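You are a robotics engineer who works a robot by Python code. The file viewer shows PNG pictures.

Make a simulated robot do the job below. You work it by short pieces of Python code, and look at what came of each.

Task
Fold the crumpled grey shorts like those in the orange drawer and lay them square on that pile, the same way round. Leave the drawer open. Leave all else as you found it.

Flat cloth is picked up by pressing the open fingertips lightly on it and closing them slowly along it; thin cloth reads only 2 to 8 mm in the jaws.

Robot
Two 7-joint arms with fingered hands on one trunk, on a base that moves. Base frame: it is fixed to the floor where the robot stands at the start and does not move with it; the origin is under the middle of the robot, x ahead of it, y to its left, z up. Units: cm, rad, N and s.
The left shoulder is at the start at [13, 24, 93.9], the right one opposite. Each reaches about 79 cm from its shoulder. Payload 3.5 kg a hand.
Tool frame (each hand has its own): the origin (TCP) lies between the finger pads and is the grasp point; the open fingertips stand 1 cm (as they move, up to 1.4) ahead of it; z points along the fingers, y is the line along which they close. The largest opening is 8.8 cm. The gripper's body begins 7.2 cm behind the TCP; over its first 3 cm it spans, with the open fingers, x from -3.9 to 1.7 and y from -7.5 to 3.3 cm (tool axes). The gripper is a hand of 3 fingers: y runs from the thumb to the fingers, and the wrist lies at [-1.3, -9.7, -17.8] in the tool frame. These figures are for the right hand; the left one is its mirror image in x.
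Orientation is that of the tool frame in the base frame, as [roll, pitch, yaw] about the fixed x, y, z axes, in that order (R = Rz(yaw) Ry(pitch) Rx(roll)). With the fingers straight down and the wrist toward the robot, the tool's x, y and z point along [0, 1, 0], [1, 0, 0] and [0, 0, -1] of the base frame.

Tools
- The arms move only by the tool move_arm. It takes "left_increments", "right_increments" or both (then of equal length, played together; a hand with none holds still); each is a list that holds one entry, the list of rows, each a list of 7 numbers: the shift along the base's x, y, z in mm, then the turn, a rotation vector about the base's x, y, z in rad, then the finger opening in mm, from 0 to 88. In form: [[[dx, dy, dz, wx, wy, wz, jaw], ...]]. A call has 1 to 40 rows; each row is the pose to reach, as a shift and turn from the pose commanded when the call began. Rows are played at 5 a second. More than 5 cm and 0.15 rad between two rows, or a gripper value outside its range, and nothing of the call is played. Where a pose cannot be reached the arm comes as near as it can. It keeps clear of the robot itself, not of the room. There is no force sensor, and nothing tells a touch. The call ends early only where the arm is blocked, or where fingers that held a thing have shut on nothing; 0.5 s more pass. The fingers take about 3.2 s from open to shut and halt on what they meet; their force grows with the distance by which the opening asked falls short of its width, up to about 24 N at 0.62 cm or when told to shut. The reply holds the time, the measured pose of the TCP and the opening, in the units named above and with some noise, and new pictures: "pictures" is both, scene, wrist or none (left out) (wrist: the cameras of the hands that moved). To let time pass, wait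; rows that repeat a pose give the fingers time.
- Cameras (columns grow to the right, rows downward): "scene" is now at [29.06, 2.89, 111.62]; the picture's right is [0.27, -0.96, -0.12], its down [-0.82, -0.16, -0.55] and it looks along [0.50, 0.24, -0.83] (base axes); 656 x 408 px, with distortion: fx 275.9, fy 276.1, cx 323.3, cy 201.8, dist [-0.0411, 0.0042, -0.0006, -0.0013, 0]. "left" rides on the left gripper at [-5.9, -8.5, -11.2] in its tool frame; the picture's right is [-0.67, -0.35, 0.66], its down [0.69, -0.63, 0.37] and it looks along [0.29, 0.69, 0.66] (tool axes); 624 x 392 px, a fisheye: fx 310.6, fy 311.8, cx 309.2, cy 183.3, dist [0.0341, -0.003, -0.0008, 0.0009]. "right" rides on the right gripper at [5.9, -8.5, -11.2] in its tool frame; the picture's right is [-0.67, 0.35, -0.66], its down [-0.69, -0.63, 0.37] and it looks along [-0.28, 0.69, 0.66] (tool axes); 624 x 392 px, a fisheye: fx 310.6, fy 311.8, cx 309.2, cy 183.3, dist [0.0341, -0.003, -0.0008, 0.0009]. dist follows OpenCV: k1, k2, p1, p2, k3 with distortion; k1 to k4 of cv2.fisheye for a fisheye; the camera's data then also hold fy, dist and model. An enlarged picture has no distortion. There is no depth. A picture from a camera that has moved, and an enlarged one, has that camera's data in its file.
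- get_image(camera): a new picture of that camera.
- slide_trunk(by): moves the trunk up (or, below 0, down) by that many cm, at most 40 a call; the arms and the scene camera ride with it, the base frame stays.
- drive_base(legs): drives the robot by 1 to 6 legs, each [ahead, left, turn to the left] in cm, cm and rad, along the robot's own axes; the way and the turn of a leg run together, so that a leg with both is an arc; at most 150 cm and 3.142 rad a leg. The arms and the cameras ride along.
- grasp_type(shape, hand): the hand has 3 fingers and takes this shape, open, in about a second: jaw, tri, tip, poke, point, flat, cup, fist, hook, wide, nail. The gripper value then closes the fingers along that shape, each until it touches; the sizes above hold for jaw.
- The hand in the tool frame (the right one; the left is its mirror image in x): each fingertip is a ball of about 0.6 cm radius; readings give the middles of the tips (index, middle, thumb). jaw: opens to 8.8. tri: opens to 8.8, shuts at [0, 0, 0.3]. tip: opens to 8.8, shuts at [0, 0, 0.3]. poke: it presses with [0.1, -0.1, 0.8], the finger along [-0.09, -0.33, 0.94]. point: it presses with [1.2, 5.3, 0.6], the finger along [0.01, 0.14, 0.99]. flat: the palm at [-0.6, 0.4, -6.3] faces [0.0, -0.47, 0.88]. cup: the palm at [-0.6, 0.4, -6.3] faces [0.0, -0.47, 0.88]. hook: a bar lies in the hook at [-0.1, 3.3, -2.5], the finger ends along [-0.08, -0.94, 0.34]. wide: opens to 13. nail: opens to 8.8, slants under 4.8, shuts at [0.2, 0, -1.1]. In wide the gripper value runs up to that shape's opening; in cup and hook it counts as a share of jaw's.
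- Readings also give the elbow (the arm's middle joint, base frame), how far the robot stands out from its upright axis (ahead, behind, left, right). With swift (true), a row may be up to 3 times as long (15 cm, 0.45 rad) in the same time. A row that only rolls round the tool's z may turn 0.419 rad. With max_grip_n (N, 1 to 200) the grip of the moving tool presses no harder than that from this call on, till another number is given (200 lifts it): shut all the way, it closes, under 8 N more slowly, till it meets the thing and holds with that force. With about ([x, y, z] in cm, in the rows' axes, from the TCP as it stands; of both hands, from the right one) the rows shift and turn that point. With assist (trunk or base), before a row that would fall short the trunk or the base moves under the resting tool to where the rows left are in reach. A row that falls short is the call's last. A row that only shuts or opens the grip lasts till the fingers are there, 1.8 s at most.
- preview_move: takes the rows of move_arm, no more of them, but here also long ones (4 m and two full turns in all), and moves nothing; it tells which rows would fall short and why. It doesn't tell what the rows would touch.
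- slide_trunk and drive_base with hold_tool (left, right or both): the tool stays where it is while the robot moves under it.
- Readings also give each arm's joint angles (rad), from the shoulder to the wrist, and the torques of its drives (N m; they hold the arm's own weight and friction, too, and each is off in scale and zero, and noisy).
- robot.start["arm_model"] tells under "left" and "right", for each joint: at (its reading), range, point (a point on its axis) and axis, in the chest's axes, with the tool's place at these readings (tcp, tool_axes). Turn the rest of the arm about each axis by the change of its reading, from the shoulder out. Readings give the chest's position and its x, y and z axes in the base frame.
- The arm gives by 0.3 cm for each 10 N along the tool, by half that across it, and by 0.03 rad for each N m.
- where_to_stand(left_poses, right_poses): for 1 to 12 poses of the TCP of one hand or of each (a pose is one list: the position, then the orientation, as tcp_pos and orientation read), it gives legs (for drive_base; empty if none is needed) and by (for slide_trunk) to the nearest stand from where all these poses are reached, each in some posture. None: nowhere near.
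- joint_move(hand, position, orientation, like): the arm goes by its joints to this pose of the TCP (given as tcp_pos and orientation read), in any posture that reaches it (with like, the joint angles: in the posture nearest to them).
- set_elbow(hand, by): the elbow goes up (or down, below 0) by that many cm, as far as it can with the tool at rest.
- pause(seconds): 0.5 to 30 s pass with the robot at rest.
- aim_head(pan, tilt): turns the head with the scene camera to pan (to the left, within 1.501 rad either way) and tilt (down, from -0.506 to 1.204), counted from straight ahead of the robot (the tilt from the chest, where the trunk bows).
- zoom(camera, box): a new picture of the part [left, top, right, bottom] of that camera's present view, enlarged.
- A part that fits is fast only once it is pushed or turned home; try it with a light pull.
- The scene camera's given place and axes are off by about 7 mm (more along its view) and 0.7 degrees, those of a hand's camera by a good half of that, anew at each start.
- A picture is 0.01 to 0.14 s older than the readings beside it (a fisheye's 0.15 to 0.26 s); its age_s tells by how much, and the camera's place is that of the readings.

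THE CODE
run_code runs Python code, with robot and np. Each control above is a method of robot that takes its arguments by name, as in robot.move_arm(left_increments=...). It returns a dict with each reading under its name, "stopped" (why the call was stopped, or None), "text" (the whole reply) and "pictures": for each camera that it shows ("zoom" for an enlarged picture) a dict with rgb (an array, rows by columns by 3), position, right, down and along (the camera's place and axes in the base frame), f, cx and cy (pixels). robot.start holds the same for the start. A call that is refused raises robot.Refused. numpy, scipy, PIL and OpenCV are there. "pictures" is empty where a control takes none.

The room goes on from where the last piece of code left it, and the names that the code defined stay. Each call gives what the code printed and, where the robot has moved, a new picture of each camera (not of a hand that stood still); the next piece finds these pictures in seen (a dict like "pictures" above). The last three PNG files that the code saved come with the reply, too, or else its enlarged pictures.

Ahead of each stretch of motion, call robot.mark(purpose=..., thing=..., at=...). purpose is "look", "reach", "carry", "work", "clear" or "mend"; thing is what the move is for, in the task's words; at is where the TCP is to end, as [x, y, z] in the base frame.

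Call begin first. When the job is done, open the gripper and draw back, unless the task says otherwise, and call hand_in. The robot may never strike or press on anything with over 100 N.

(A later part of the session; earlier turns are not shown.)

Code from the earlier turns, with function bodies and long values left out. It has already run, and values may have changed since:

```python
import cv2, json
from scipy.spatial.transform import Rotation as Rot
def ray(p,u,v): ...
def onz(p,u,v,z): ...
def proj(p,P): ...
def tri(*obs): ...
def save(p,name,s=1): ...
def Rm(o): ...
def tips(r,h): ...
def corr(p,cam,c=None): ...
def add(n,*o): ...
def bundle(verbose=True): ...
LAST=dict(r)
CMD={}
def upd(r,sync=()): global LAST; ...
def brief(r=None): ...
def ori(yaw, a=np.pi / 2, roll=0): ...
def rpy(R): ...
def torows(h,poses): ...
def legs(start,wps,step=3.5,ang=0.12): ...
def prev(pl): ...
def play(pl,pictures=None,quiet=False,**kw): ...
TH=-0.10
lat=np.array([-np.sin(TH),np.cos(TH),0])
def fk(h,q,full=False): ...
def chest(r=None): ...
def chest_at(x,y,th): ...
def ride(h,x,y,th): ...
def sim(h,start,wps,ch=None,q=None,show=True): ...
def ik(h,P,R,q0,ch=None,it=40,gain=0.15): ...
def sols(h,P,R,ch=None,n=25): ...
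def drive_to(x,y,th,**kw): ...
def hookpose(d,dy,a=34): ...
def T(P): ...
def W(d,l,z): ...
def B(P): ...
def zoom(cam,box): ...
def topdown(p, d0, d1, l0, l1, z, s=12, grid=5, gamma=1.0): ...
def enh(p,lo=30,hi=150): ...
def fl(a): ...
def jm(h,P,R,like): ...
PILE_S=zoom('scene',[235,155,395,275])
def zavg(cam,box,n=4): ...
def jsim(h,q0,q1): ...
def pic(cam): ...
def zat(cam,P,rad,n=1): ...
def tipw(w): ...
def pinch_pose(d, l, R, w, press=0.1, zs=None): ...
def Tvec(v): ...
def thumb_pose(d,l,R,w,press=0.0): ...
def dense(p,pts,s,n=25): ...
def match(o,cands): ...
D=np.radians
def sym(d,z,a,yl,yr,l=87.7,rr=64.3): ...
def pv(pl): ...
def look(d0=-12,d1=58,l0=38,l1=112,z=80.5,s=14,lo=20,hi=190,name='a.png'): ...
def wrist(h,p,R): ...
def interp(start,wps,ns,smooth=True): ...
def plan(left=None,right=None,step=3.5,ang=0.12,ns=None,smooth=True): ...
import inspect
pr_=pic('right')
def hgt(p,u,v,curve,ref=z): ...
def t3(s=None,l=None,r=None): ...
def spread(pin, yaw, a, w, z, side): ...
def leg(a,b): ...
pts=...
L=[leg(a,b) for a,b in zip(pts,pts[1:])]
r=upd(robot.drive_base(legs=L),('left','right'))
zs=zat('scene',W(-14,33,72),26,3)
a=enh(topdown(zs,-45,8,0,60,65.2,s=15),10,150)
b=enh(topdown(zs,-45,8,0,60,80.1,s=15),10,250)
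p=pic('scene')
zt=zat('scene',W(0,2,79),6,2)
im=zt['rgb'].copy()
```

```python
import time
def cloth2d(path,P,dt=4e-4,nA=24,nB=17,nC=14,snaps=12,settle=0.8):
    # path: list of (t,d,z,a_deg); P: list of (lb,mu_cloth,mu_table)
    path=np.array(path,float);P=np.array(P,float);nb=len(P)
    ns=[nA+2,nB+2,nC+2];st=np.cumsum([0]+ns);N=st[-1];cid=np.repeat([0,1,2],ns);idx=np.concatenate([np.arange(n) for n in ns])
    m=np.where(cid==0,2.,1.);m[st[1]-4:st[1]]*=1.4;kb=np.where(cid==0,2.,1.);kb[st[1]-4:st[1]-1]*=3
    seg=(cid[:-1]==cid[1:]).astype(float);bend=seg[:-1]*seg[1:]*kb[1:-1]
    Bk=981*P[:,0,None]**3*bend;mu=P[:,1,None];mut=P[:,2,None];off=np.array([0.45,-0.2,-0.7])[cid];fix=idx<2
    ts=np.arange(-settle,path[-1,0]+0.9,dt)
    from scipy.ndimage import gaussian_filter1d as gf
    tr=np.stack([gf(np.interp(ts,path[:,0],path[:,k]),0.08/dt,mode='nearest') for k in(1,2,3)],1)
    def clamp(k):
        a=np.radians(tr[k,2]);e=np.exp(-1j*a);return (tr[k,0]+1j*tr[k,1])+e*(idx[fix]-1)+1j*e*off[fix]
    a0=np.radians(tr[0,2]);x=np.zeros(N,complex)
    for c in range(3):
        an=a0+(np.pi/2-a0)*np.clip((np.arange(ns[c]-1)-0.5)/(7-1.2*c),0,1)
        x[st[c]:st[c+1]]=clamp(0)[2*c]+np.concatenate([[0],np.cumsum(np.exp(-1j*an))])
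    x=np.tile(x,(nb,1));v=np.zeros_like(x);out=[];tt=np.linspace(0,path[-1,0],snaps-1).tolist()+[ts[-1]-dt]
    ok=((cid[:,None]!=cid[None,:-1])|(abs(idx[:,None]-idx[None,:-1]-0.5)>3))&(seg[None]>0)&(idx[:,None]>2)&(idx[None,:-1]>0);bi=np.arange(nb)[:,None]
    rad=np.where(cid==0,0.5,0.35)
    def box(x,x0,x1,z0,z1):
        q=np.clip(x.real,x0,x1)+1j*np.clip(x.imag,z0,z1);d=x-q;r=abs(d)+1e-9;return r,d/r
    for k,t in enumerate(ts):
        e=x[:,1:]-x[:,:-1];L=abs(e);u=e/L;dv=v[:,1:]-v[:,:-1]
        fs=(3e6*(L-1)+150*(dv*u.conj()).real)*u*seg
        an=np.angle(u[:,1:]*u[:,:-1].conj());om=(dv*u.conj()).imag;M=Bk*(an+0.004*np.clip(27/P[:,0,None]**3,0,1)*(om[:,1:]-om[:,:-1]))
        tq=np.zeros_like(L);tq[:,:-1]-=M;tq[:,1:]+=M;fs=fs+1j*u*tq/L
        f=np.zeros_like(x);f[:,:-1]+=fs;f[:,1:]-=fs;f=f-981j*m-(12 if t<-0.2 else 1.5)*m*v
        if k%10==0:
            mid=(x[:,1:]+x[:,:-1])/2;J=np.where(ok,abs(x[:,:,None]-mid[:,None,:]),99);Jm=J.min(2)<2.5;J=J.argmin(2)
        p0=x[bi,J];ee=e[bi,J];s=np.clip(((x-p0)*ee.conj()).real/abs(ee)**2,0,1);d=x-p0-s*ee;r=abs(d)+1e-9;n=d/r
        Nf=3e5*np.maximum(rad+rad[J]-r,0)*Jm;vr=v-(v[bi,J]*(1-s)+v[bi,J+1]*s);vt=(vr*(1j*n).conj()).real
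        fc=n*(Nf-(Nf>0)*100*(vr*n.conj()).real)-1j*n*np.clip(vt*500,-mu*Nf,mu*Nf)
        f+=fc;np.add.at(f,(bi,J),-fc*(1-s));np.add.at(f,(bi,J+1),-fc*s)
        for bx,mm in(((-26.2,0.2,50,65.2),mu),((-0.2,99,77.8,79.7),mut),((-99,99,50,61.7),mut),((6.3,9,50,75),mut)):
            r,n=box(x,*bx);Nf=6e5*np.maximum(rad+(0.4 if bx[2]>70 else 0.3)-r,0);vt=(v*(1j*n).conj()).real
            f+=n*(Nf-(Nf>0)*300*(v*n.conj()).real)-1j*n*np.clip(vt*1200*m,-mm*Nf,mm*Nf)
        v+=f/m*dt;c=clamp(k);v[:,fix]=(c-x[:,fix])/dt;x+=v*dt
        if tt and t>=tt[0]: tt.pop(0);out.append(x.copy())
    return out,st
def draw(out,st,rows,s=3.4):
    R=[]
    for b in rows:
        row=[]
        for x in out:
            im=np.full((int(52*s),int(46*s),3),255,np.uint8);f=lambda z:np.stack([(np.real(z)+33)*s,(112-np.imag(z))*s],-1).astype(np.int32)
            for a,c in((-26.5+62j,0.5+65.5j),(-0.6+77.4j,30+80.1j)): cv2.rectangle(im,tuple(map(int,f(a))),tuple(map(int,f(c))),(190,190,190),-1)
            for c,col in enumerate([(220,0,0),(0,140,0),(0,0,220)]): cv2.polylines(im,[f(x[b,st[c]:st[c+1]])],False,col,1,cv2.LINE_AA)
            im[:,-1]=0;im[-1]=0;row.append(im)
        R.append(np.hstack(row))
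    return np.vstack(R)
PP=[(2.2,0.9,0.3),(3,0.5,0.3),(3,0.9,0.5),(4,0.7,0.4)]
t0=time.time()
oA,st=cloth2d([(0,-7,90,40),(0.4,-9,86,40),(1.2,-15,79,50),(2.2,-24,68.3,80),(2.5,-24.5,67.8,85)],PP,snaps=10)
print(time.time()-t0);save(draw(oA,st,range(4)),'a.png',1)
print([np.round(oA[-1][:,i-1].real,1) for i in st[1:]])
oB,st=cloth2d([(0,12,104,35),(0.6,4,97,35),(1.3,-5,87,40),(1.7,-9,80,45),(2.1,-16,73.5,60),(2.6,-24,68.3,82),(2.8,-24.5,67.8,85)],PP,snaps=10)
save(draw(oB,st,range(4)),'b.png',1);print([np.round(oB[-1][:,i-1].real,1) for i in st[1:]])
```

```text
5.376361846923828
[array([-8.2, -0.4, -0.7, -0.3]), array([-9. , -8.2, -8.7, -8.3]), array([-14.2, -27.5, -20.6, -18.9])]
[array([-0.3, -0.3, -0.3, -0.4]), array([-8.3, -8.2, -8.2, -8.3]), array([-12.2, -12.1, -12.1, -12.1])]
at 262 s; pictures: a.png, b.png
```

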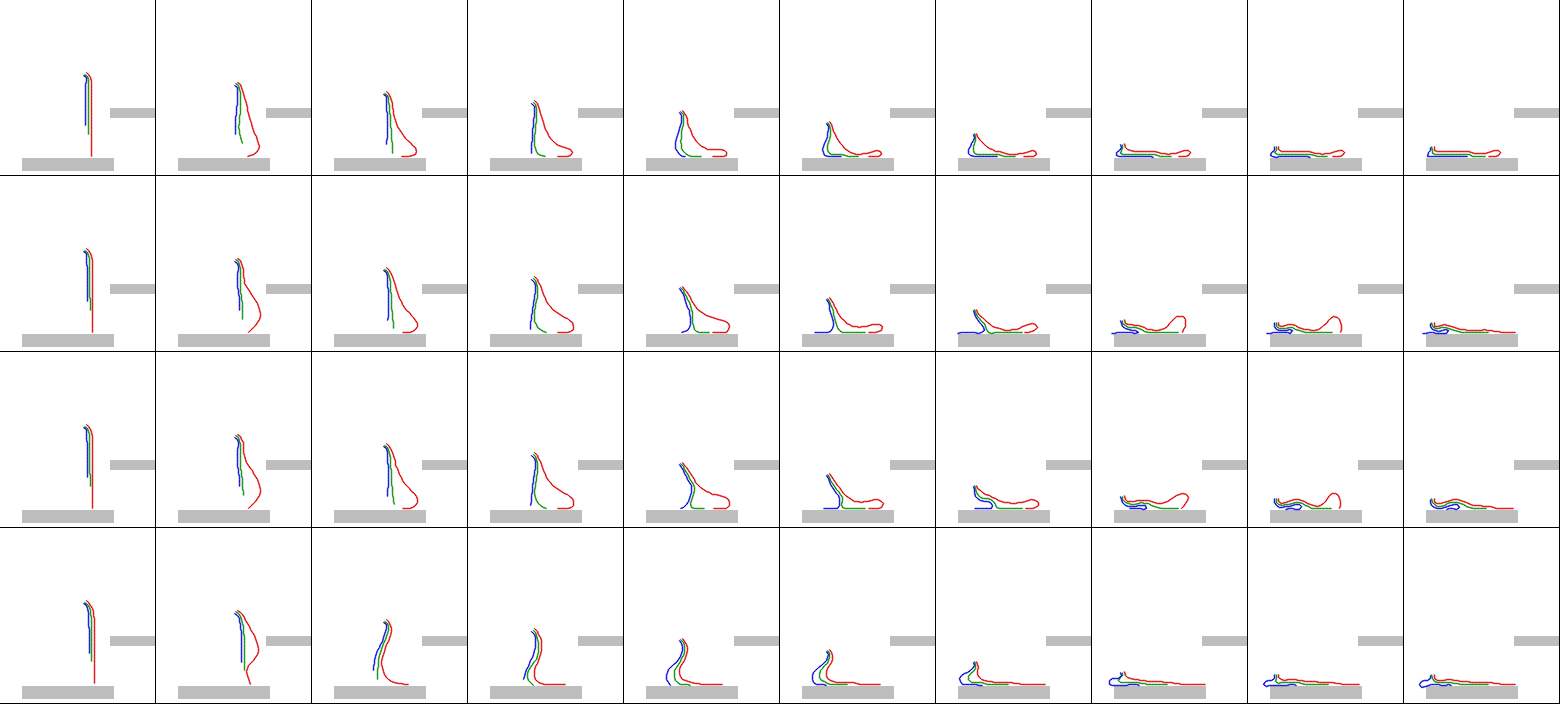

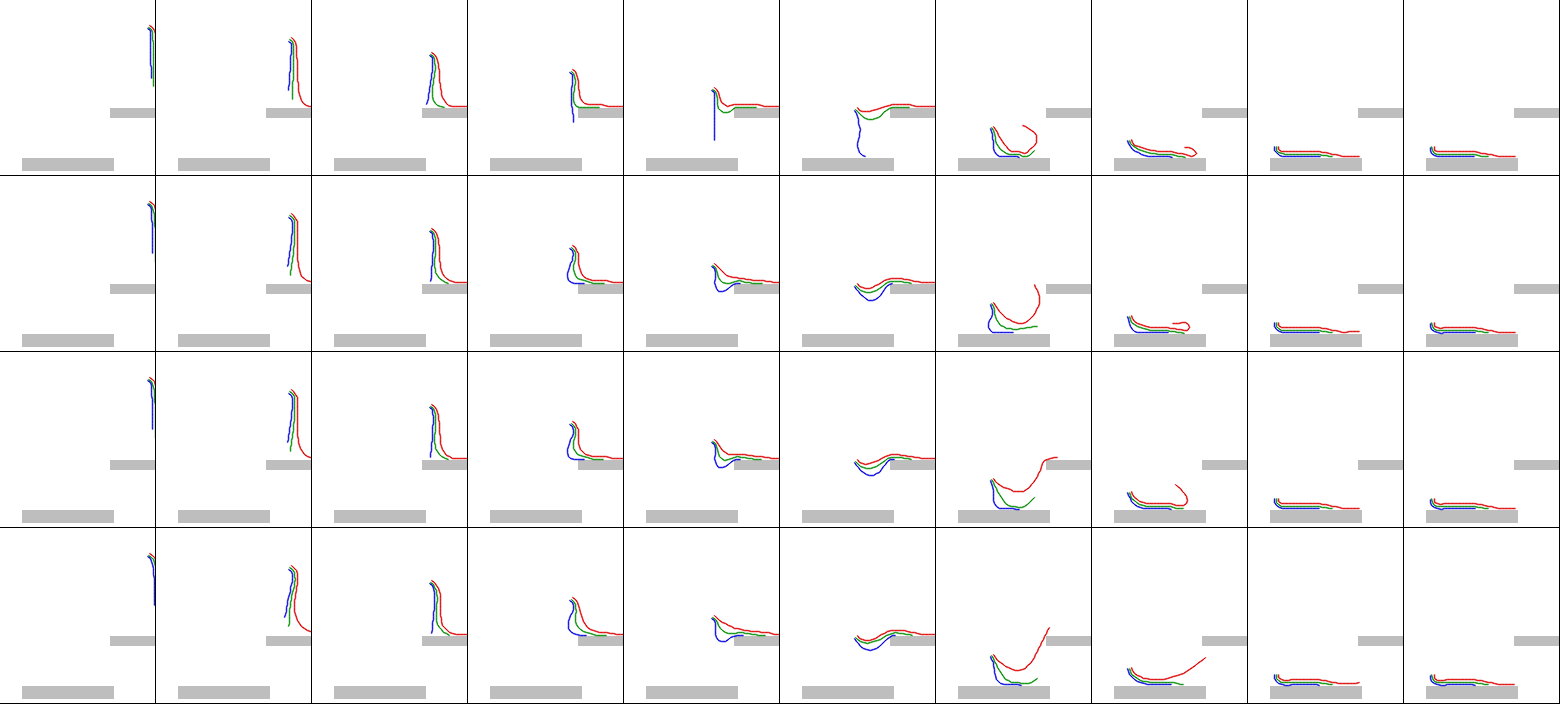

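```python
src=inspect.getsource(cloth2d)
src=src.replace("M=Bk*(an+0.004","an0=np.clip(an0,an-ky,an+ky) if t>-0.2 else an0;M=Bk*(an-an0+0.004").replace("x=np.tile(x,(nb,1));","x=np.tile(x,(nb,1));ky=P[:,3,None];an0=np.zeros((nb,N-2));").replace("f=f-981j*m-","f=f-981j*m-981*m*P[:,4,None]*np.array([0,0.4,1])[cid]*np.clip(-np.imag(np.concatenate([u[:,:1],u],1)),0,1)-")
exec(src)
PP=[(lb,mc,mt,ky,fl_) for lb in(1.7,2.4,3.3) for mc,mt in((0.5,0.25),(0.9,0.3),(0.8,0.55)) for ky,fl_ in((9,0),(0.3,0.2))]
head=[(0,17,106,45),(0.6,9,101.5,45),(1.1,3,96,45),(1.6,-1.5,89,45),(2.4,-1.5,89,45)]
V={'B':[(2.8,-6,83,45),(3.0,-9,80,48),(3.4,-16,73.5,62),(3.9,-24,68.3,82),(4.1,-24.5,67.8,85)],
'high':[(2.8,-7,84,45),(3.2,-15,81,55),(3.6,-21,75,70),(4.0,-24.5,67.8,85)],
'low':[(2.8,-5,81,45),(3.2,-8,73,50),(3.6,-15,69,65),(4.1,-24.5,67.8,85)],
'fast':[(2.8,-6,83,45),(3.0,-10,79.5,52),(3.2,-18,73.5,68),(3.4,-24,69,82),(3.6,-24.5,67.8,85)],
'mid':[(2.8,-5.5,82,45),(3.0,-8.5,78.5,50),(3.4,-16.5,73,65),(3.8,-24,69,82),(4.0,-24.5,67.8,85)]}
RES={}
for k,w in V.items():
    o,st=cloth2d(head+w,PP,snaps=42);RES[k]=o
    print(k)
    for i in st[1:]: print('  ',np.round(o[-1][:,i-1].real).astype(int))
sel=lambda o:[o[i] for i in(6,12,22,28,30,32,34,36,38,41)]
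save(draw(sel(RES['B']),st,[1,3,7,9,11,15]),'a.png',1)
```

```text
B
   [ -9 -14  -9 -14  -9 -12   0 -15   0 -16   0 -12   0 -16   0 -16   0  -3]
   [ -8  -8  -8 -10  -8  -9  -8  -8  -8  -8  -8  -8  -8  -8  -8  -8  -8  -8]
   [-12 -17 -12 -16 -12 -16 -12 -14 -12 -13 -12 -13 -12 -15 -12 -13 -12 -13]
high
   [ -9 -12  -9 -12 -10 -11   0 -14 -11 -11 -11  -9   0 -12   0  -1   0   0]
   [-12 -16 -12 -16 -12 -19 -13 -18 -13 -15 -11 -15 -11 -15  -9 -14  -8 -16]
   [-18 -28 -17 -27 -16 -21 -18 -26 -18 -22 -16 -21 -17 -21 -15 -20 -15 -21]
low
   [-17 -19 -17 -19 -10 -14 -12 -22   0 -19   0  -4   0 -13   0  -9   0  -2]
   [ -8 -11  -8 -10  -8  -8  -8 -10  -8 -10  -8 -11  -8  -8  -8 -13  -8  -8]
   [-12 -17 -12 -22 -14 -16 -12 -20 -12 -20 -12 -18 -12 -19 -12 -19 -12 -16]
fast
   [ -9 -14  -9 -14  -9 -12   0 -14   0 -14   0 -14  -1 -18   0 -18   0 -17]
   [ -8 -10  -8 -10  -8 -10  -8  -8  -8  -8  -8  -8  -9  -8  -8  -8  -8  -8]
   [-12 -16 -12 -16 -12 -17 -12 -13 -12 -13 -12 -15 -12 -13 -12 -13 -12 -12]
mid
   [ -1 -13 -14 -14   0 -12  -1 -15   0 -15   0  -4   0 -18   0 -16   0   0]
   [-9 -8 -9 -9 -8 -9 -9 -8 -8 -8 -8 -8 -8 -8 -8 -8 -8 -8]
   [-12 -14 -12 -16 -12 -16 -12 -15 -12 -14 -12 -12 -12 -12 -12 -12 -12 -12]
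at 262 s; pictures: a.png
```

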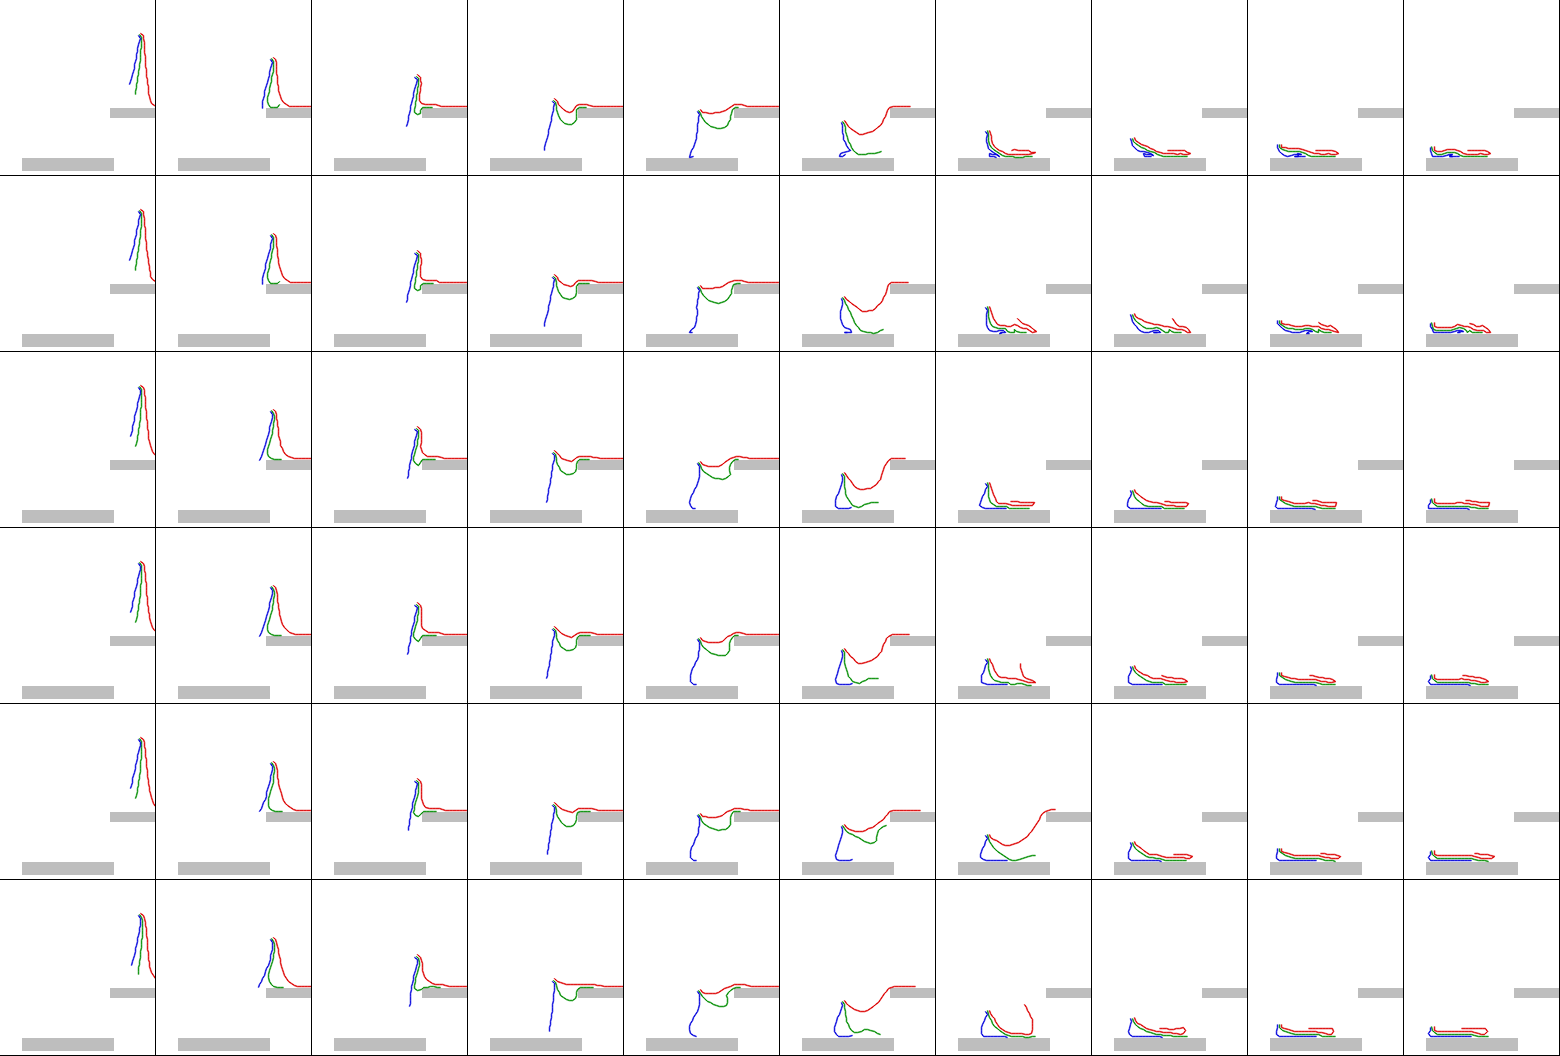

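```python
src2=src.replace("def cloth2d(path,P,","def cloth2d_flat(path,P,")
src2=src2.replace("an=a0+(np.pi/2-a0)*np.clip((np.arange(ns[c]-1)-0.5)/(7-1.2*c),0,1)","an=a0+(1 if c else -1)*np.pi/2*np.clip((np.arange(ns[c]-1)-0.3)/(3.2-0.7*(c==2)),0,1)")
exec(src2)
PC=[(lb,0.7,mt,ky,0) for lb in(2.2,3,4,5,6.5) for mt in(0.3,0.6) for ky in(9,0.3)]
o,st2=cloth2d_flat([(0,10,83.2,90),(1.6,10,92,90),(2.2,10,92,90),(4.2,10,108,90),(5.2,10,108,90)],PC,snaps=27,nB=18,nC=15,dt=2e-4)
for b,p in enumerate(PC): print(p,[np.round(o[10][b,i-1].real-10,1) for i in st2[1:]],' hanging',[np.round(o[-1][b,i-1].real-10,1) for i in st2[1:]])
print('seen: 17.2 -13.6 -11 ; hanging ~0, -2, -5')
```

```text
(2.2, 0.7, 0.3, 9, 0) [np.float64(17.3), np.float64(-8.9), np.float64(-7.1)]  hanging [np.float64(0.9), np.float64(-0.1), np.float64(-0.9)]
(2.2, 0.7, 0.3, 0.3, 0) [np.float64(17.5), np.float64(-9.0), np.float64(-7.1)]  hanging [np.float64(1.0), np.float64(-0.4), np.float64(-1.1)]
(2.2, 0.7, 0.6, 9, 0) [np.float64(18.3), np.float64(-9.5), np.float64(-7.6)]  hanging [np.float64(1.1), np.float64(0.0), np.float64(-0.8)]
(2.2, 0.7, 0.6, 0.3, 0) [np.float64(18.4), np.float64(-10.2), np.float64(-8.3)]  hanging [np.float64(1.1), np.float64(-0.1), np.float64(-0.8)]
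(3, 0.7, 0.3, 9, 0) [np.float64(17.5), np.float64(-9.7), np.float64(-7.8)]  hanging [np.float64(1.1), np.float64(-0.0), np.float64(-1.0)]
(3, 0.7, 0.3, 0.3, 0) [np.float64(17.7), np.float64(-10.1), np.float64(-8.3)]  hanging [np.float64(1.2), np.float64(0.1), np.float64(-1.2)]
(3, 0.7, 0.6, 9, 0) [np.float64(18.3), np.float64(-10.0), np.float64(-8.1)]  hanging [np.float64(1.1), np.float64(-0.1), np.float64(-1.0)]
(3, 0.7, 0.6, 0.3, 0) [np.float64(18.5), np.float64(-11.0), np.float64(-9.1)]  hanging [np.float64(1.3), np.float64(0.2), np.float64(-1.2)]
(4, 0.7, 0.3, 9, 0) [np.float64(17.6), np.float64(-10.3), np.float64(-8.5)]  hanging [np.float64(1.2), np.float64(-0.1), np.float64(-1.3)]
(4, 0.7, 0.3, 0.3, 0) [np.float64(17.9), np.float64(-11.0), np.float64(-9.1)]  hanging [np.float64(1.2), np.float64(-0.3), np.float64(-1.4)]
(4, 0.7, 0.6, 9, 0) [np.float64(18.3), np.float64(-10.6), np.float64(-8.7)]  hanging [np.float64(1.2), np.float64(-0.1), np.float64(-1.3)]
(4, 0.7, 0.6, 0.3, 0) [np.float64(18.5), np.float64(-11.6), np.float64(-9.6)]  hanging [np.float64(1.3), np.float64(-0.4), np.float64(-1.4)]
(5, 0.7, 0.3, 9, 0) [np.float64(17.8), np.float64(-11.4), np.float64(-9.6)]  hanging [np.float64(1.2), np.float64(-0.2), np.float64(-1.4)]
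(5, 0.7, 0.3, 0.3, 0) [np.float64(18.1), np.float64(-11.8), np.float64(-10.0)]  hanging [np.float64(1.3), np.float64(-0.5), np.float64(-1.6)]
(5, 0.7, 0.6, 9, 0) [np.float64(18.3), np.float64(-11.7), np.float64(-9.8)]  hanging [np.float64(1.3), np.float64(-0.1), np.float64(-1.3)]
(5, 0.7, 0.6, 0.3, 0) [np.float64(18.6), np.float64(-11.8), np.float64(-10.0)]  hanging [np.float64(1.4), np.float64(-0.4), np.float64(-1.7)]
(6.5, 0.7, 0.3, 9, 0) [np.float64(18.1), np.float64(-11.8), np.float64(-10.0)]  hanging [np.float64(1.0), np.float64(-0.3), np.float64(-1.5)]
(6.5, 0.7, 0.3, 0.3, 0) [np.float64(18.4), np.float64(-11.8), np.float64(-10.4)]  hanging [np.float64(1.4), np.float64(-0.8), np.float64(-2.7)]
(6.5, 0.7, 0.6, 9, 0) [np.float64(18.4), np.float64(-11.8), np.float64(-10.0)]  hanging [np.float64(1.0), np.float64(-0.4), np.float64(-1.5)]
(6.5, 0.7, 0.6, 0.3, 0) [np.float64(18.7), np.float64(-11.8), np.float64(-10.4)]  hanging [np.float64(1.4), np.float64(-0.9), np.float64(-2.7)]
seen: 17.2 -13.6 -11 ; hanging ~0, -2, -5
at 262 s; pictures: none, as the robot has not moved
```

```python
from scipy.ndimage import gaussian_filter1d as gf
def c2(paths,P,dt=5e-4,nA=24,nB=18,nC=15,snaps=2,settle=0.5,tail=0.7,state=None):
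    P=np.array(P,np.float32);npar=len(P);npth=len(paths);P=np.tile(P,(npth,1));nb=len(P);F=np.float32;C=np.complex64
    ns=[nA+2,nB+2,nC+2];st=np.cumsum([0]+ns);N=st[-1];cid=np.repeat([0,1,2],ns);idx=np.concatenate([np.arange(n) for n in ns])
    m=np.where(cid==0,2.,1.).astype(F);m[st[1]-4:st[1]]*=1.4;kb=np.where(cid==0,2.,1.);kb[st[1]-4:st[1]-1]*=2
    seg=(cid[:-1]==cid[1:]).astype(F);bend=seg[:-1]*seg[1:]*kb[1:-1]
    Bk=(981*P[:,0,None]**3*bend).astype(F);mu=P[:,1,None];mut=P[:,2,None];ky=P[:,3,None];flr=(981*m*P[:,4,None]*np.array([0,0.4,1])[cid]).astype(F);off=np.array([0.45,-0.2,-0.7])[cid];fix=idx<2
    bd=(0.003*np.clip(27/P[:,0,None]**3,0,1)).astype(F);air=P[:,5,None]
    TT=max(p[-1][0] for p in paths);ts=np.arange(-settle,TT+tail,dt)
    tr=np.array([[gf(np.interp(ts[::10],np.array(p)[:,0],np.array(p)[:,k]),0.08/dt/10,mode='nearest') for k in(1,2,3)] for p in paths])
    tr=np.array([[np.interp(ts,ts[::10],q) for q in p] for p in tr]);Z0=70j
    def clamp(k):
        e=np.exp(-1j*np.radians(tr[:,2,k]))[:,None];return np.repeat((tr[:,0,k]+1j*tr[:,1,k]-Z0)[:,None]+e*((idx[fix]-1)+1j*off[fix]),npar,0).astype(C)
    if state is None:
        a0=np.repeat(np.radians(tr[:,2,0]),npar)[:,None];x=np.zeros((nb,N),C)
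        for c in range(3):
            an=a0+(np.pi/2-a0)*np.clip((np.arange(ns[c]-1)-0.5)/(7-1.2*c),0,1)
            x[:,st[c]:st[c+1]]=clamp(0)[:,2*c,None]+np.concatenate([np.zeros((nb,1)),np.cumsum(np.exp(-1j*an),1)],1)
        an0=np.zeros((nb,N-2),F)
    else: x,an0=[np.tile(q,(npth,1)) for q in state]
    v=np.zeros_like(x);out=[];tt=np.linspace(0,TT,snaps-1).tolist()+[ts[-1]-dt]
    ok=((cid[:,None]!=cid[None,:-1])|(abs(idx[:,None]-idx[None,:-1]-0.5)>3))&(seg[None]>0)&(idx[:,None]>2)&(idx[None,:-1]>0);pen=np.where(ok,0,999).astype(F);bo=np.arange(nb)[:,None]*N
    rad=np.where(cid==0,0.5,0.35).astype(F);I=C(1j)
    for k,t in enumerate(ts):
        e=x[:,1:]-x[:,:-1];L=abs(e);u=e/L;dv=(v[:,1:]-v[:,:-1])*u.conj()
        an=np.angle(u[:,1:]*u[:,:-1].conj());om=dv.imag
        if t>-0.2: an0=np.clip(an0,an-ky,an+ky)
        M=Bk*(an-an0+bd*(om[:,1:]-om[:,:-1]));tq=np.zeros_like(L);tq[:,:-1]-=M;tq[:,1:]+=M
        fs=u*((F(2e6)*(L-1)+100*dv.real)*seg+I*tq/L)
        f=-I*981*m-(12 if t<-0.1 else air)*m*v;f[:,:-1]+=fs;f[:,1:]-=fs;f[:,1:]-=flr[:,1:]*np.clip(-u.imag,0,1)
        if k%16==0:
            mid=(x[:,1:]+x[:,:-1])/2;Dd=(x.real[:,:,None]-mid.real[:,None,:])**2+(x.imag[:,:,None]-mid.imag[:,None,:])**2+pen;J=Dd.argmin(2);Jm=np.take_along_axis(Dd,J[...,None],2)[...,0]<6;Jf=J+bo;rs=rad+rad[J]
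        xf=x.ravel();vf=v.ravel();p0=xf[Jf];ee=xf[Jf+1]-p0;s=np.clip(((x-p0)*ee.conj()).real,0,1);d=x-p0-s*ee;r=abs(d)+F(1e-6);n=d/r
        Nf=F(2e5)*np.maximum(rs-r,0)*Jm;vr=(v-(vf[Jf]*(1-s)+vf[Jf+1]*s))*n.conj()
        fc=n*(Nf-(Nf>0)*F(80)*vr.real-I*np.clip(vr.imag*400,-mu*Nf,mu*Nf));f+=fc
        ii=np.concatenate([Jf.ravel(),Jf.ravel()+1]);ww=np.concatenate([(fc*(1-s)).ravel(),(fc*s).ravel()])
        f.real-=np.bincount(ii,ww.real,nb*N).reshape(nb,N);f.imag-=np.bincount(ii,ww.imag,nb*N).reshape(nb,N)
        for (x0,x1,z0,z1),mm in(((-40,0.2,50,65.2),mu),((-0.2,99,77.8,79.7),mut)):
            d=x-(np.clip(x.real,x0,x1)+I*np.clip(x.imag,z0-70,z1-70));r=abs(d)+F(1e-6);n=d/r;Nf=F(4e5)*np.maximum(rad+F(0.4 if z0>70 else 0.3)-r,0);vr=v*n.conj()
            f+=n*(Nf-(Nf>0)*F(250)*vr.real-I*np.clip(vr.imag*1000*m,-mm*Nf,mm*Nf))
        v+=f/m*F(dt);v[:,fix]=(clamp(k)-x[:,fix])/F(dt);x+=v*F(dt)
        if tt and t>=tt[0]: tt.pop(0);out.append(x+Z0)
    return out,st,(x,an0)
PP=[(2.6,0.6,0.3,9,0.2,2),(2.6,0.9,0.5,0.4,0.1,4),(3.3,0.8,0.3,0.3,0.2,2),(3.3,0.6,0.5,0.15,0.1,4),(4.3,0.9,0.3,9,0.25,4),(4.3,0.7,0.4,0.2,0.2,2)]
def cost(o,st):
    x=o[-1];e=abs(x[:,st[1]-1].real+0.3)+0.5*abs(x[:,st[2]-1].real+7.3)+0.5*abs(x[:,st[3]-1].real+11.1);return e.reshape(-1,len(PP))
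t0=time.time()
cands={}
for zc in(0,1,2):
  for a0 in(20,50):
    for dd in(0,1):
      d0=-5.5 if a0==20 else -4
      cands['direct z%d a%d k%d'%(zc,a0,dd)]=[(0,d0,91,a0),(0.3,d0-0.5,89.2-zc*0.5,a0),(0.7,d0-4-dd,87.5-zc,a0),(1.3,d0-8-2*dd,82-zc,a0+10),(1.7,d0-12-2*dd,79-zc,55),(2.4,-24,69.5,80),(2.7,-24.5,67.8,85)]
o,st,_=c2(list(cands.values()),PP,snaps=10);c=cost(o,st)
for k,ci in zip(cands,c): print(k,np.round(ci,1),round(float(ci.mean()),1))
b=int(c.mean(1).argmin());save(draw(o,st,range(b*6,b*6+6)),'a.png',1);print(time.time()-t0)
```

```text
direct z0 a20 k0 [24.  14.  16.8 14.3  8.1 12.8] 15.0
direct z0 a20 k1 [16.5 16.  20.  17.4 10.2 17. ] 16.2
direct z0 a50 k0 [15.1 14.3 16.8 12.8  8.4  5.8] 12.2
direct z0 a50 k1 [16.1 16.2 18.  15.2  7.7  8.7] 13.7
direct z1 a20 k0 [23.9 12.9 15.2 13.2  7.6 16.3] 14.8
direct z1 a20 k1 [20.9 14.7 17.2 14.9  8.5 19.3] 15.9
direct z1 a50 k0 [14.7 14.2 16.7 12.2 14.5  5.7] 13.0
direct z1 a50 k1 [15.7 13.5 18.3 13.5  8.5  7.2] 12.8
direct z2 a20 k0 [12.7 12.4 14.9 12.3 14.5 14.6] 13.6
direct z2 a20 k1 [14.5 13.9 15.5 14.5 12.7 15.4] 14.4
direct z2 a50 k0 [ 2.4  6.5 14.2  9.9  2.4 18.4] 9.0
direct z2 a50 k1 [17.2  7.7 14.8 10.2  7.6 18.7] 12.7
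7.085411548614502
at 262 s; pictures: a.png
```

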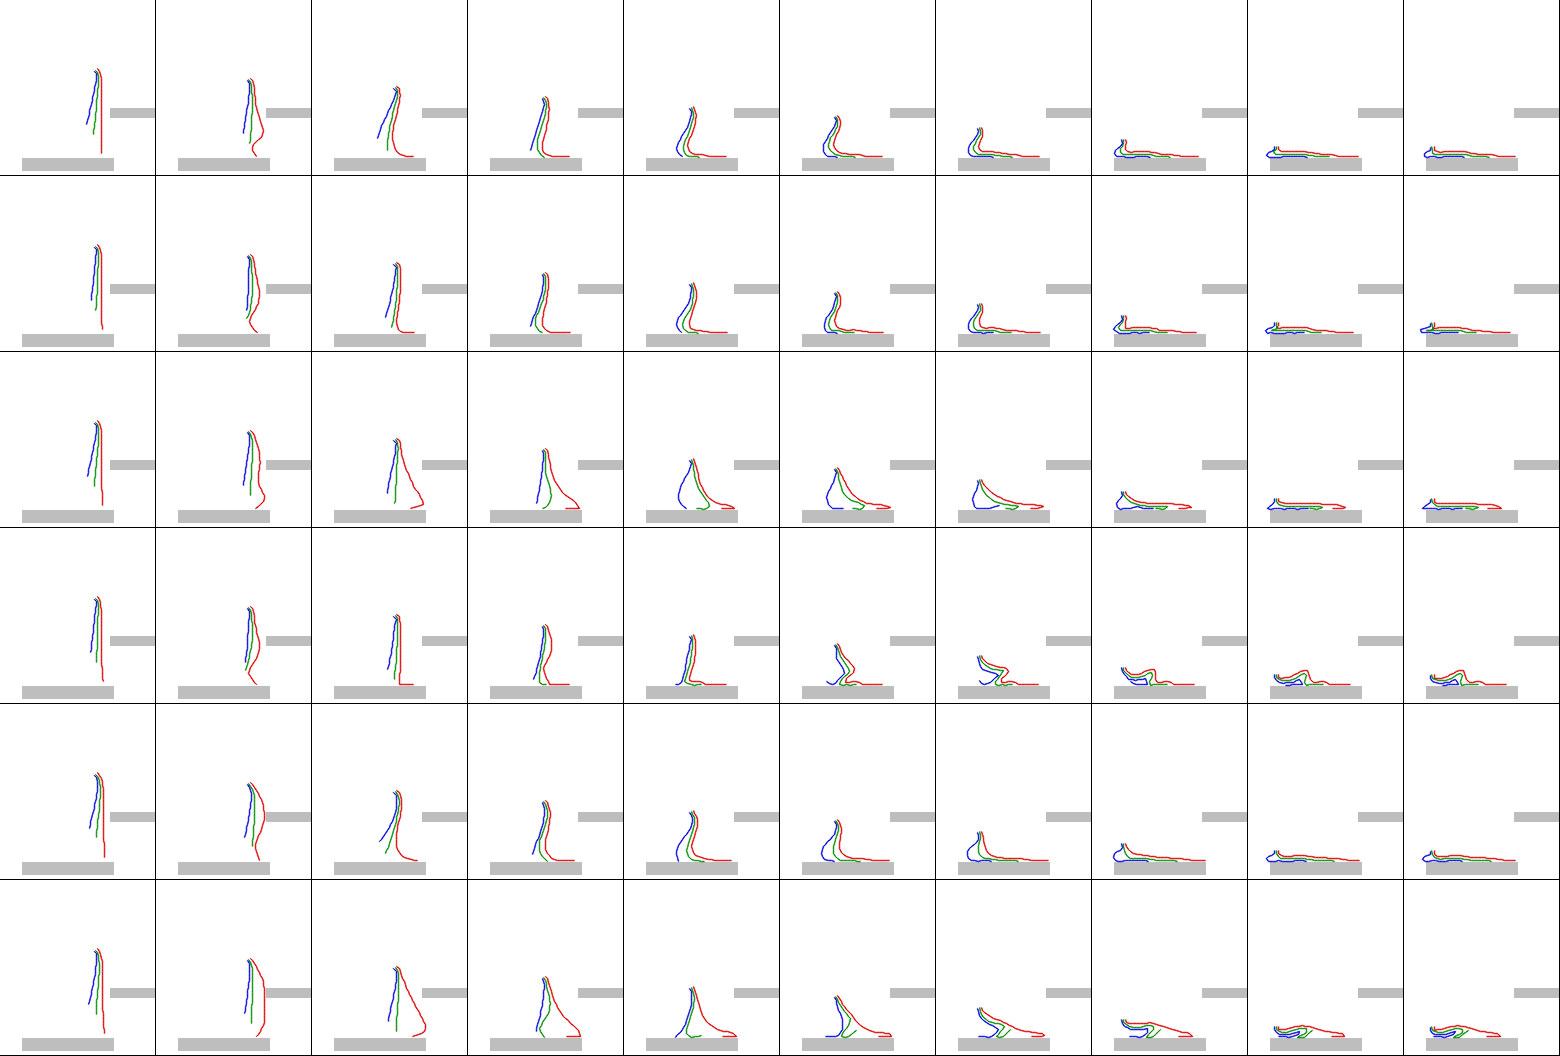

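```python
head=[(0,17,106,45),(0.6,9.5,102,45),(1.2,3.5,95,45),(1.8,-1.5,87,45)]
oh,st,S0=c2([head],PP,snaps=10,tail=1.0);save(draw(oh,st,range(6)),'b.png',1)
def mk(p,vmax=24):
    # 6 waypoints (d,z), each leg run at its own speed
    w=[(0,-1.5,87,45)]
    P_=list(p[:8].reshape(4,2))+[(-24.5,67.8)]
    for i,(d,z) in enumerate(P_):
        d=float(np.clip(d,-25,-2.5));z=max(z,67.8)
        if z<82: d=min(d,-5.5)
        a=float(np.interp(-d,[8,16,24.5],[45,62,85]));L=np.hypot(d-w[-1][1],z-w[-1][2]);vv=np.clip(p[8+i],8,vmax)
        w.append((w[-1][0]+max(L/vv,abs(a-w[-1][3])/(40*vmax/24),0.05),d,z,a))
    return w
rng=np.random.default_rng(1)
def cem(mu_,sd,vmax,gens=4,n=30):
    for g in range(gens):
        X=mu_+sd*rng.standard_normal((n,len(mu_)));X[0]=mu_
        o,st,_=c2([mk(x,vmax) for x in X],PP,state=S0,settle=0.05,tail=0.5);c=np.nan_to_num(cost(o,st),nan=30);cm=c.mean(1);i=np.argsort(cm)[:7]
        print(g,'mean path',np.round(c[0],1),'best',np.round(c[i[0]],1),'elite',round(float(cm[i].mean()),1),np.round(X[i].mean(0),1))
        mu_=X[i].mean(0);sd=0.5*sd+0.5*X[i].std(0)
    return mu_,sd
t0=time.time()
m1,s1=cem(np.array([-5.5,82,-9,78.5,-15,74,-21,70.5,20,20,20,20,20.]),np.array([2,2.5,2.5,3.5,3,3.5,2.5,3,6,6,6,6,6.]),24)
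print(time.time()-t0)
```

```text
0 mean path [ 0.1  5.3 19.   3.8  0.1  0.3] best [0.1 2.1 3.3 2.6 0.1 4.4] elite 3.8 [ -5.1  81.2  -9.7  76.3 -14.   75.3 -22.4  72.2  17.9  20.4  18.6  19.8
  24.9]
1 mean path [ 0.1  2.3 15.7  0.7  0.1  3.9] best [0.1 0.1 0.2 1.6 0.1 0.3] elite 2.6 [ -4.2  80.5  -9.6  75.8 -13.6  75.4 -23.   71.4  21.6  16.3  18.2  17.7
  28.3]
2 mean path [ 0.1  1.4 15.   0.4  0.1  2.6] best [0.1 0.7 1.3 0.5 0.1 2.6] elite 2.3 [ -4.   80.7  -9.9  75.3 -14.6  75.8 -23.   71.7  23.4  16.3  18.2  18.8
  29.3]
3 mean path [ 0.1  0.3 14.4  1.   0.1  1.1] best [0.6 1.  0.7 1.  0.1 3.9] elite 2.0 [ -4.1  79.2  -9.3  74.5 -14.3  75.9 -22.5  72.5  23.2  19.   15.7  17.6
  30. ]
55.9099235534668
at 262 s; pictures: b.png
```

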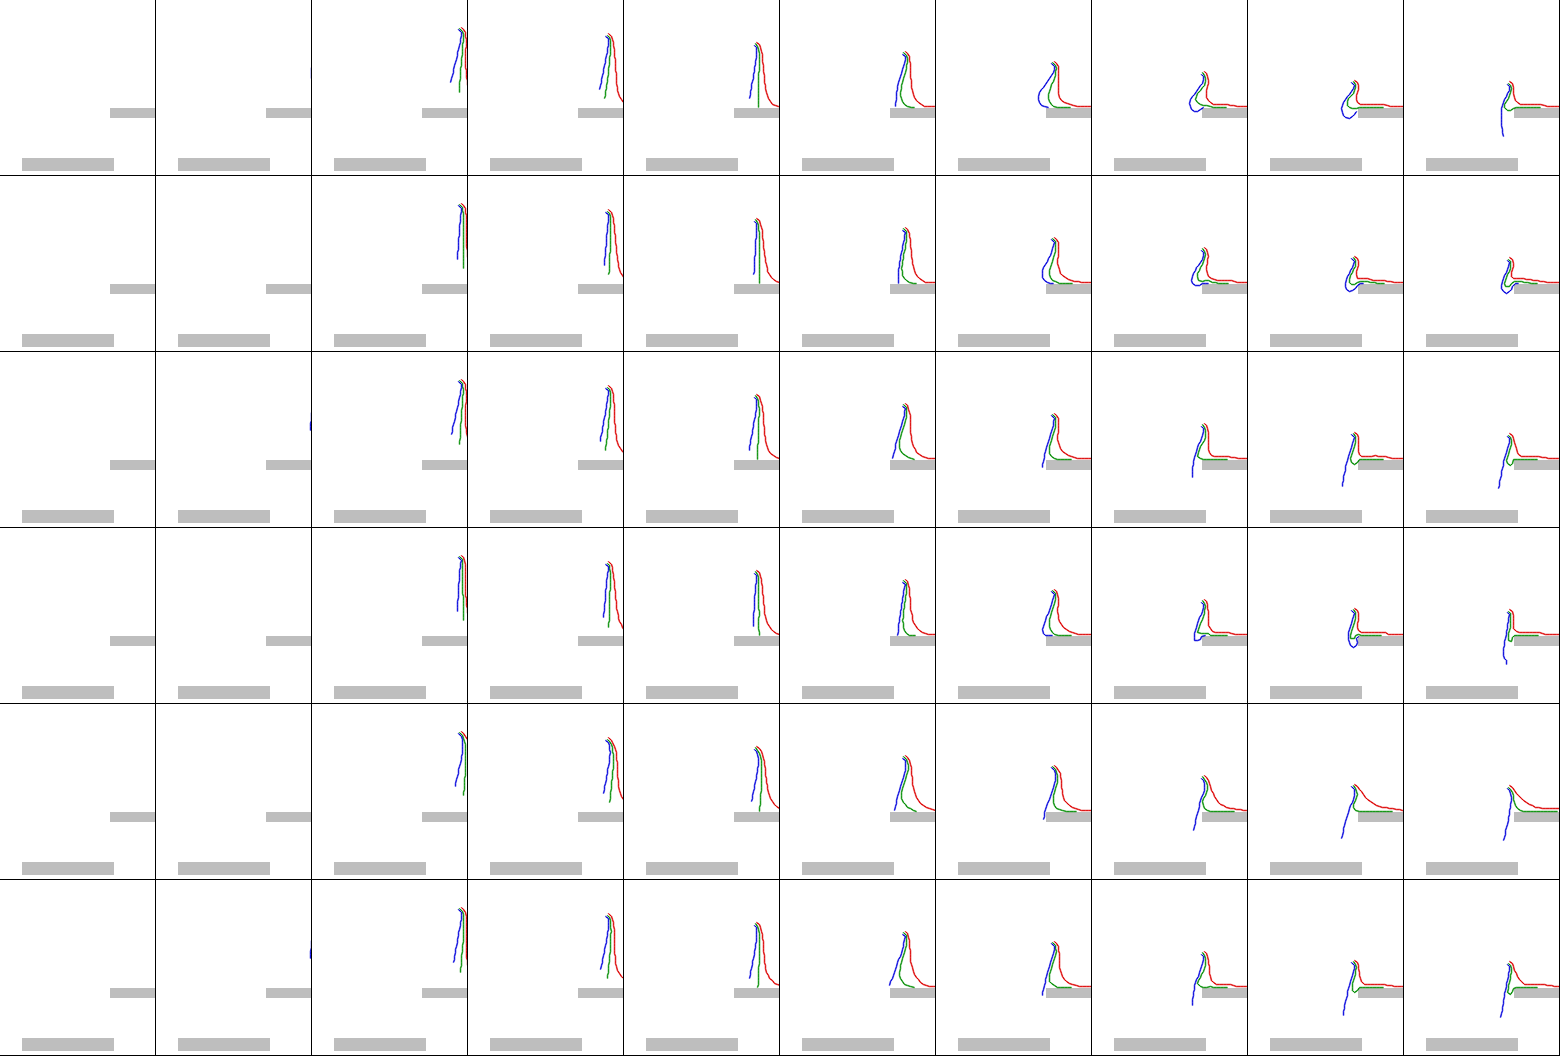

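```python
robot.mark(purpose='carry',thing='grey shorts',at=fl(W(16,42.4,106.5)))
r=upd(robot.slide_trunk(by=-16,hold_tool='both'),('left','right'));brief(r)
LL,LR=42.4,22.85
def pose2(d,z,a):
    Rp=Rot.from_rotvec(-lat*D(90-a)).as_matrix()
    return (W(d,LL,z),Rp@ori(TH-0.15,D(90)),0),(W(d,LR,z),Rp@ori(TH+0.15,D(90)),0)
print('tool z at 45',Tvec(pose2(0,0,45)[0][1][:,2]))
for dmax,a in((17,45),(16,45),(15,45),(17,38),(16,38)):
    w=[pose2(0,107.5,60),pose2(dmax,106.5,a)]
    print(dmax,a,end=' ');pv(plan(left=[x[0] for x in w],right=[x[1] for x in w]))
```

```text
t 265.5 stopped None
left [40.81, 29.03, 108.08] [3.142, -0.002, 1.55] w 0.99 q [2.667, 1.033, -1.489, 1.845, 2.34, -1.929, 2.063] elb [26.3, 58.6, 121.6]
right [43.45, 9.74, 107.85] [-3.142, -0.004, 1.85] w 1.03 q [2.147, 1.216, -0.946, 1.796, 2.239, -1.929, 1.382] elb [21.6, -15.9, 111.8]
base [-9.8, 28.03, -0.097] trunk [-8.6, 36.8] chest [-1.55, 27.47, 99.15] out [59.0, 24.0, 39.0, 48.0]
tool z at 45 [ 0.71 -0.   -0.71]
17 45 ['every row is in reach']
16 45 ['every row is in reach']
15 45 ['every row is in reach']
17 38 ['every row is in reach']
16 38 ['every row is in reach']
at 266 s; pictures: scene
```

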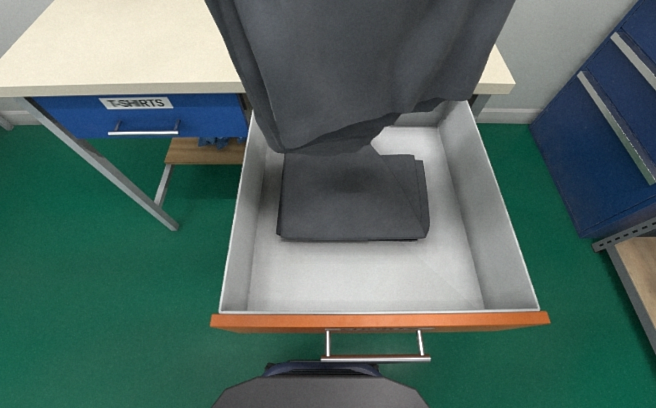

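```python
FW=[(0,107.5,62),(17,106.3,45)]
HD=[(9.5,102,45),(3.5,95,45),(-1.5,87,45)]
FN=[(-3.9,83,45),(-6,79.4,45),(-9.3,76,48),(-13,75.3,56),(-16.6,74.5,64),(-20,73.2,72),(-22.7,71.6,79.5),(-23.9,68.6,84),(-24.0,67.6,85)]
w=[pose2(*p) for p in FW+HD+FN]
pl=plan(left=[x[0] for x in w],right=[x[1] for x in w],ns=[6,5,3,3,3]+[1]*len(FN),smooth=False);print(len(pl['left']));pv(pl)
cp,cR=chest()
for h in('left','right'):
    q=np.array(LAST[h+'_joint angles'])
    for i,(p,R,j) in enumerate(pl[h]):
        q,e=ik(h,p,R,q)
        if i in(5,10,16,19,21,22,24,26,28):
            pts=cp+fk(h,q,True)[2]@cR.T;cam=p+R@np.array([-5.9 if h=='left' else 5.9,-8.5,-11.2])
            print(h,i,np.round(T(p),1),'q',np.round(q,2),'elb',np.round(T(pts[3])),'wr',np.round(T(pts[5])),'cam',np.round(T(cam)))
zs=zat('scene',W(-20,34,88),16,3);save(enh(zs['rgb'],10,150),'a.png',1.5)
```

```text
29
['every row is in reach']
left 5 [  0.   42.4 107.5] q [ 2.14  0.84 -1.15  1.47  1.32 -1.51  1.44] elb [-30.  69. 110.] wr [-17.  45. 119.] cam [-13.  38. 113.]
left 10 [ 17.   42.4 106.3] q [ 2.1   0.39 -1.14  0.44  0.81 -0.65  0.9 ] elb [-28.  56. 106.] wr [ -2.  45. 112.] cam [  3.  38. 108.]
left 16 [ 3.5 42.4 95. ] q [ 1.67  0.75 -1.02  1.62  0.52 -1.36  1.58] elb [-29.  70.  96.] wr [-16.  45. 101.] cam [-11.  38.  96.]
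left 19 [-1.5 42.4 87. ] q [ 1.44  0.73 -1.02  1.82  0.35 -1.49  1.7 ] elb [-31.  72.  90.] wr [-21.  45.  93.] cam [-16.  38.  88.]
left 21 [-6.  42.4 79.4] q [ 1.23  0.69 -1.05  1.91  0.14 -1.54  1.77] elb [-34.  73.  84.] wr [-25.  45.  85.] cam [-20.  38.  81.]
left 22 [-9.3 42.4 76. ] q [ 1.13  0.67 -1.05  1.98  0.11 -1.59  1.77] elb [-36.  73.  81.] wr [-28.  45.  83.] cam [-24.  38.  78.]
left 24 [-16.6  42.4  74.5] q [ 0.98  0.58 -0.88  2.18  0.46 -1.89  1.67] elb [-38.  72.  77.] wr [-33.  45.  86.] cam [-30.  38.  80.]
left 26 [-22.7  42.4  71.6] q [ 0.83  0.44 -0.76  2.26  0.73 -2.17  1.66] elb [-42.  69.  74.] wr [-35.  45.  87.] cam [-34.  38.  81.]
left 28 [-24.   42.4  67.6] q [ 0.77  0.44 -0.78  2.2   0.72 -2.09  1.63] elb [-44.  70.  73.] wr [-35.  45.  85.] cam [-34.  38.  78.]
right 5 [  0.   22.8 107.5] q [ 1.94  1.06 -0.92  1.59  1.34 -1.5   1.25] elb [-32.  -1. 106.] wr [-17.  20. 119.] cam [-13.  27. 113.]
right 10 [ 17.   22.8 106.3] q [ 1.94  0.68 -0.94  0.76  0.81 -0.72  0.78] elb [-28.  10. 104.] wr [ -2.  20. 112.] cam [  3.  27. 108.]
right 16 [ 3.5 22.9 95. ] q [ 1.47  0.97 -0.82  1.75  0.53 -1.19  1.39] elb [-32.  -2.  94.] wr [-16.  20. 101.] cam [-11.  27.  96.]
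right 19 [-1.5 22.9 87. ] q [ 1.22  0.97 -0.81  1.95  0.33 -1.27  1.53] elb [-35.  -4.  89.] wr [-21.  20.  93.] cam [-16.  27.  88.]
right 21 [-6.  22.8 79.4] q [ 1.    0.93 -0.83  2.04  0.09 -1.28  1.63] elb [-39.  -5.  84.] wr [-25.  20.  85.] cam [-20.  27.  81.]
right 22 [-9.3 22.8 76. ] q [ 0.9   0.92 -0.84  2.11  0.06 -1.32  1.64] elb [-41.  -5.  82.] wr [-28.  20.  83.] cam [-24.  27.  78.]
right 24 [-16.6  22.8  74.5] q [ 0.82  0.93 -0.74  2.33  0.48 -1.62  1.58] elb [-43.  -6.  81.] wr [-33.  20.  86.] cam [-30.  27.  80.]
right 26 [-22.7  22.8  71.6] q [ 0.76  0.9  -0.68  2.42  0.82 -1.85  1.64] elb [-44.  -6.  80.] wr [-35.  20.  87.] cam [-34.  27.  81.]
right 28 [-24.   22.8  67.6] q [ 0.71  0.89 -0.73  2.36  0.81 -1.79  1.61] elb [-45.  -6.  79.] wr [-35.  20.  85.] cam [-34.  27.  78.]
at 270 s; pictures: scene, a.png
```

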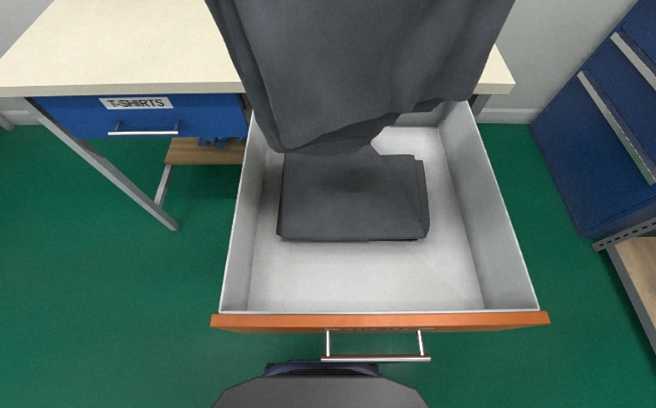

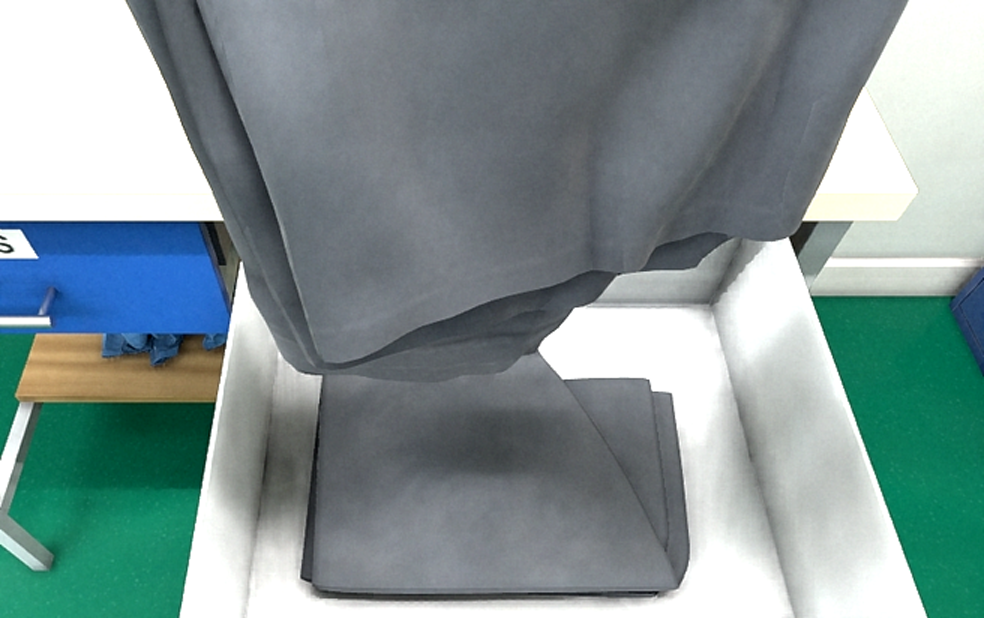

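```python
w=[pose2(0,107.6,64),pose2(17,105.6,45)]
pl=plan(left=[x[0] for x in w],right=[x[1] for x in w],ns=[7,7])
if pv(pl):
    robot.mark(purpose='carry',thing='grey shorts',at=fl(w[-1][0][0]))
    r=play(pl)
    zs=zat('scene',W(17,33,92),20,3);save(enh(zs['rgb'],10,230),'a.png',1.5)
```

```text
['every row is in reach']
t 275.4 stopped None
left [79.01, 23.96, 105.49] [2.364, -0.107, 1.369] w 0.95 q [2.138, 0.428, -1.368, 0.499, 0.906, -0.635, 1.035] elb [35.2, 43.1, 106.81]
right [76.68, 4.54, 105.56] [2.363, 0.107, 1.577] w 0.92 q [1.909, 0.702, -0.923, 0.84, 0.78, -0.75, 0.827] elb [30.7, -5.0, 103.3]
base [-9.79, 28.03, -0.097] trunk [-8.6, 36.8] chest [-1.46, 27.45, 99.28] out [91.0, 24.0, 30.0, 37.0]
at 276 s; pictures: scene, right, left, a.png
```

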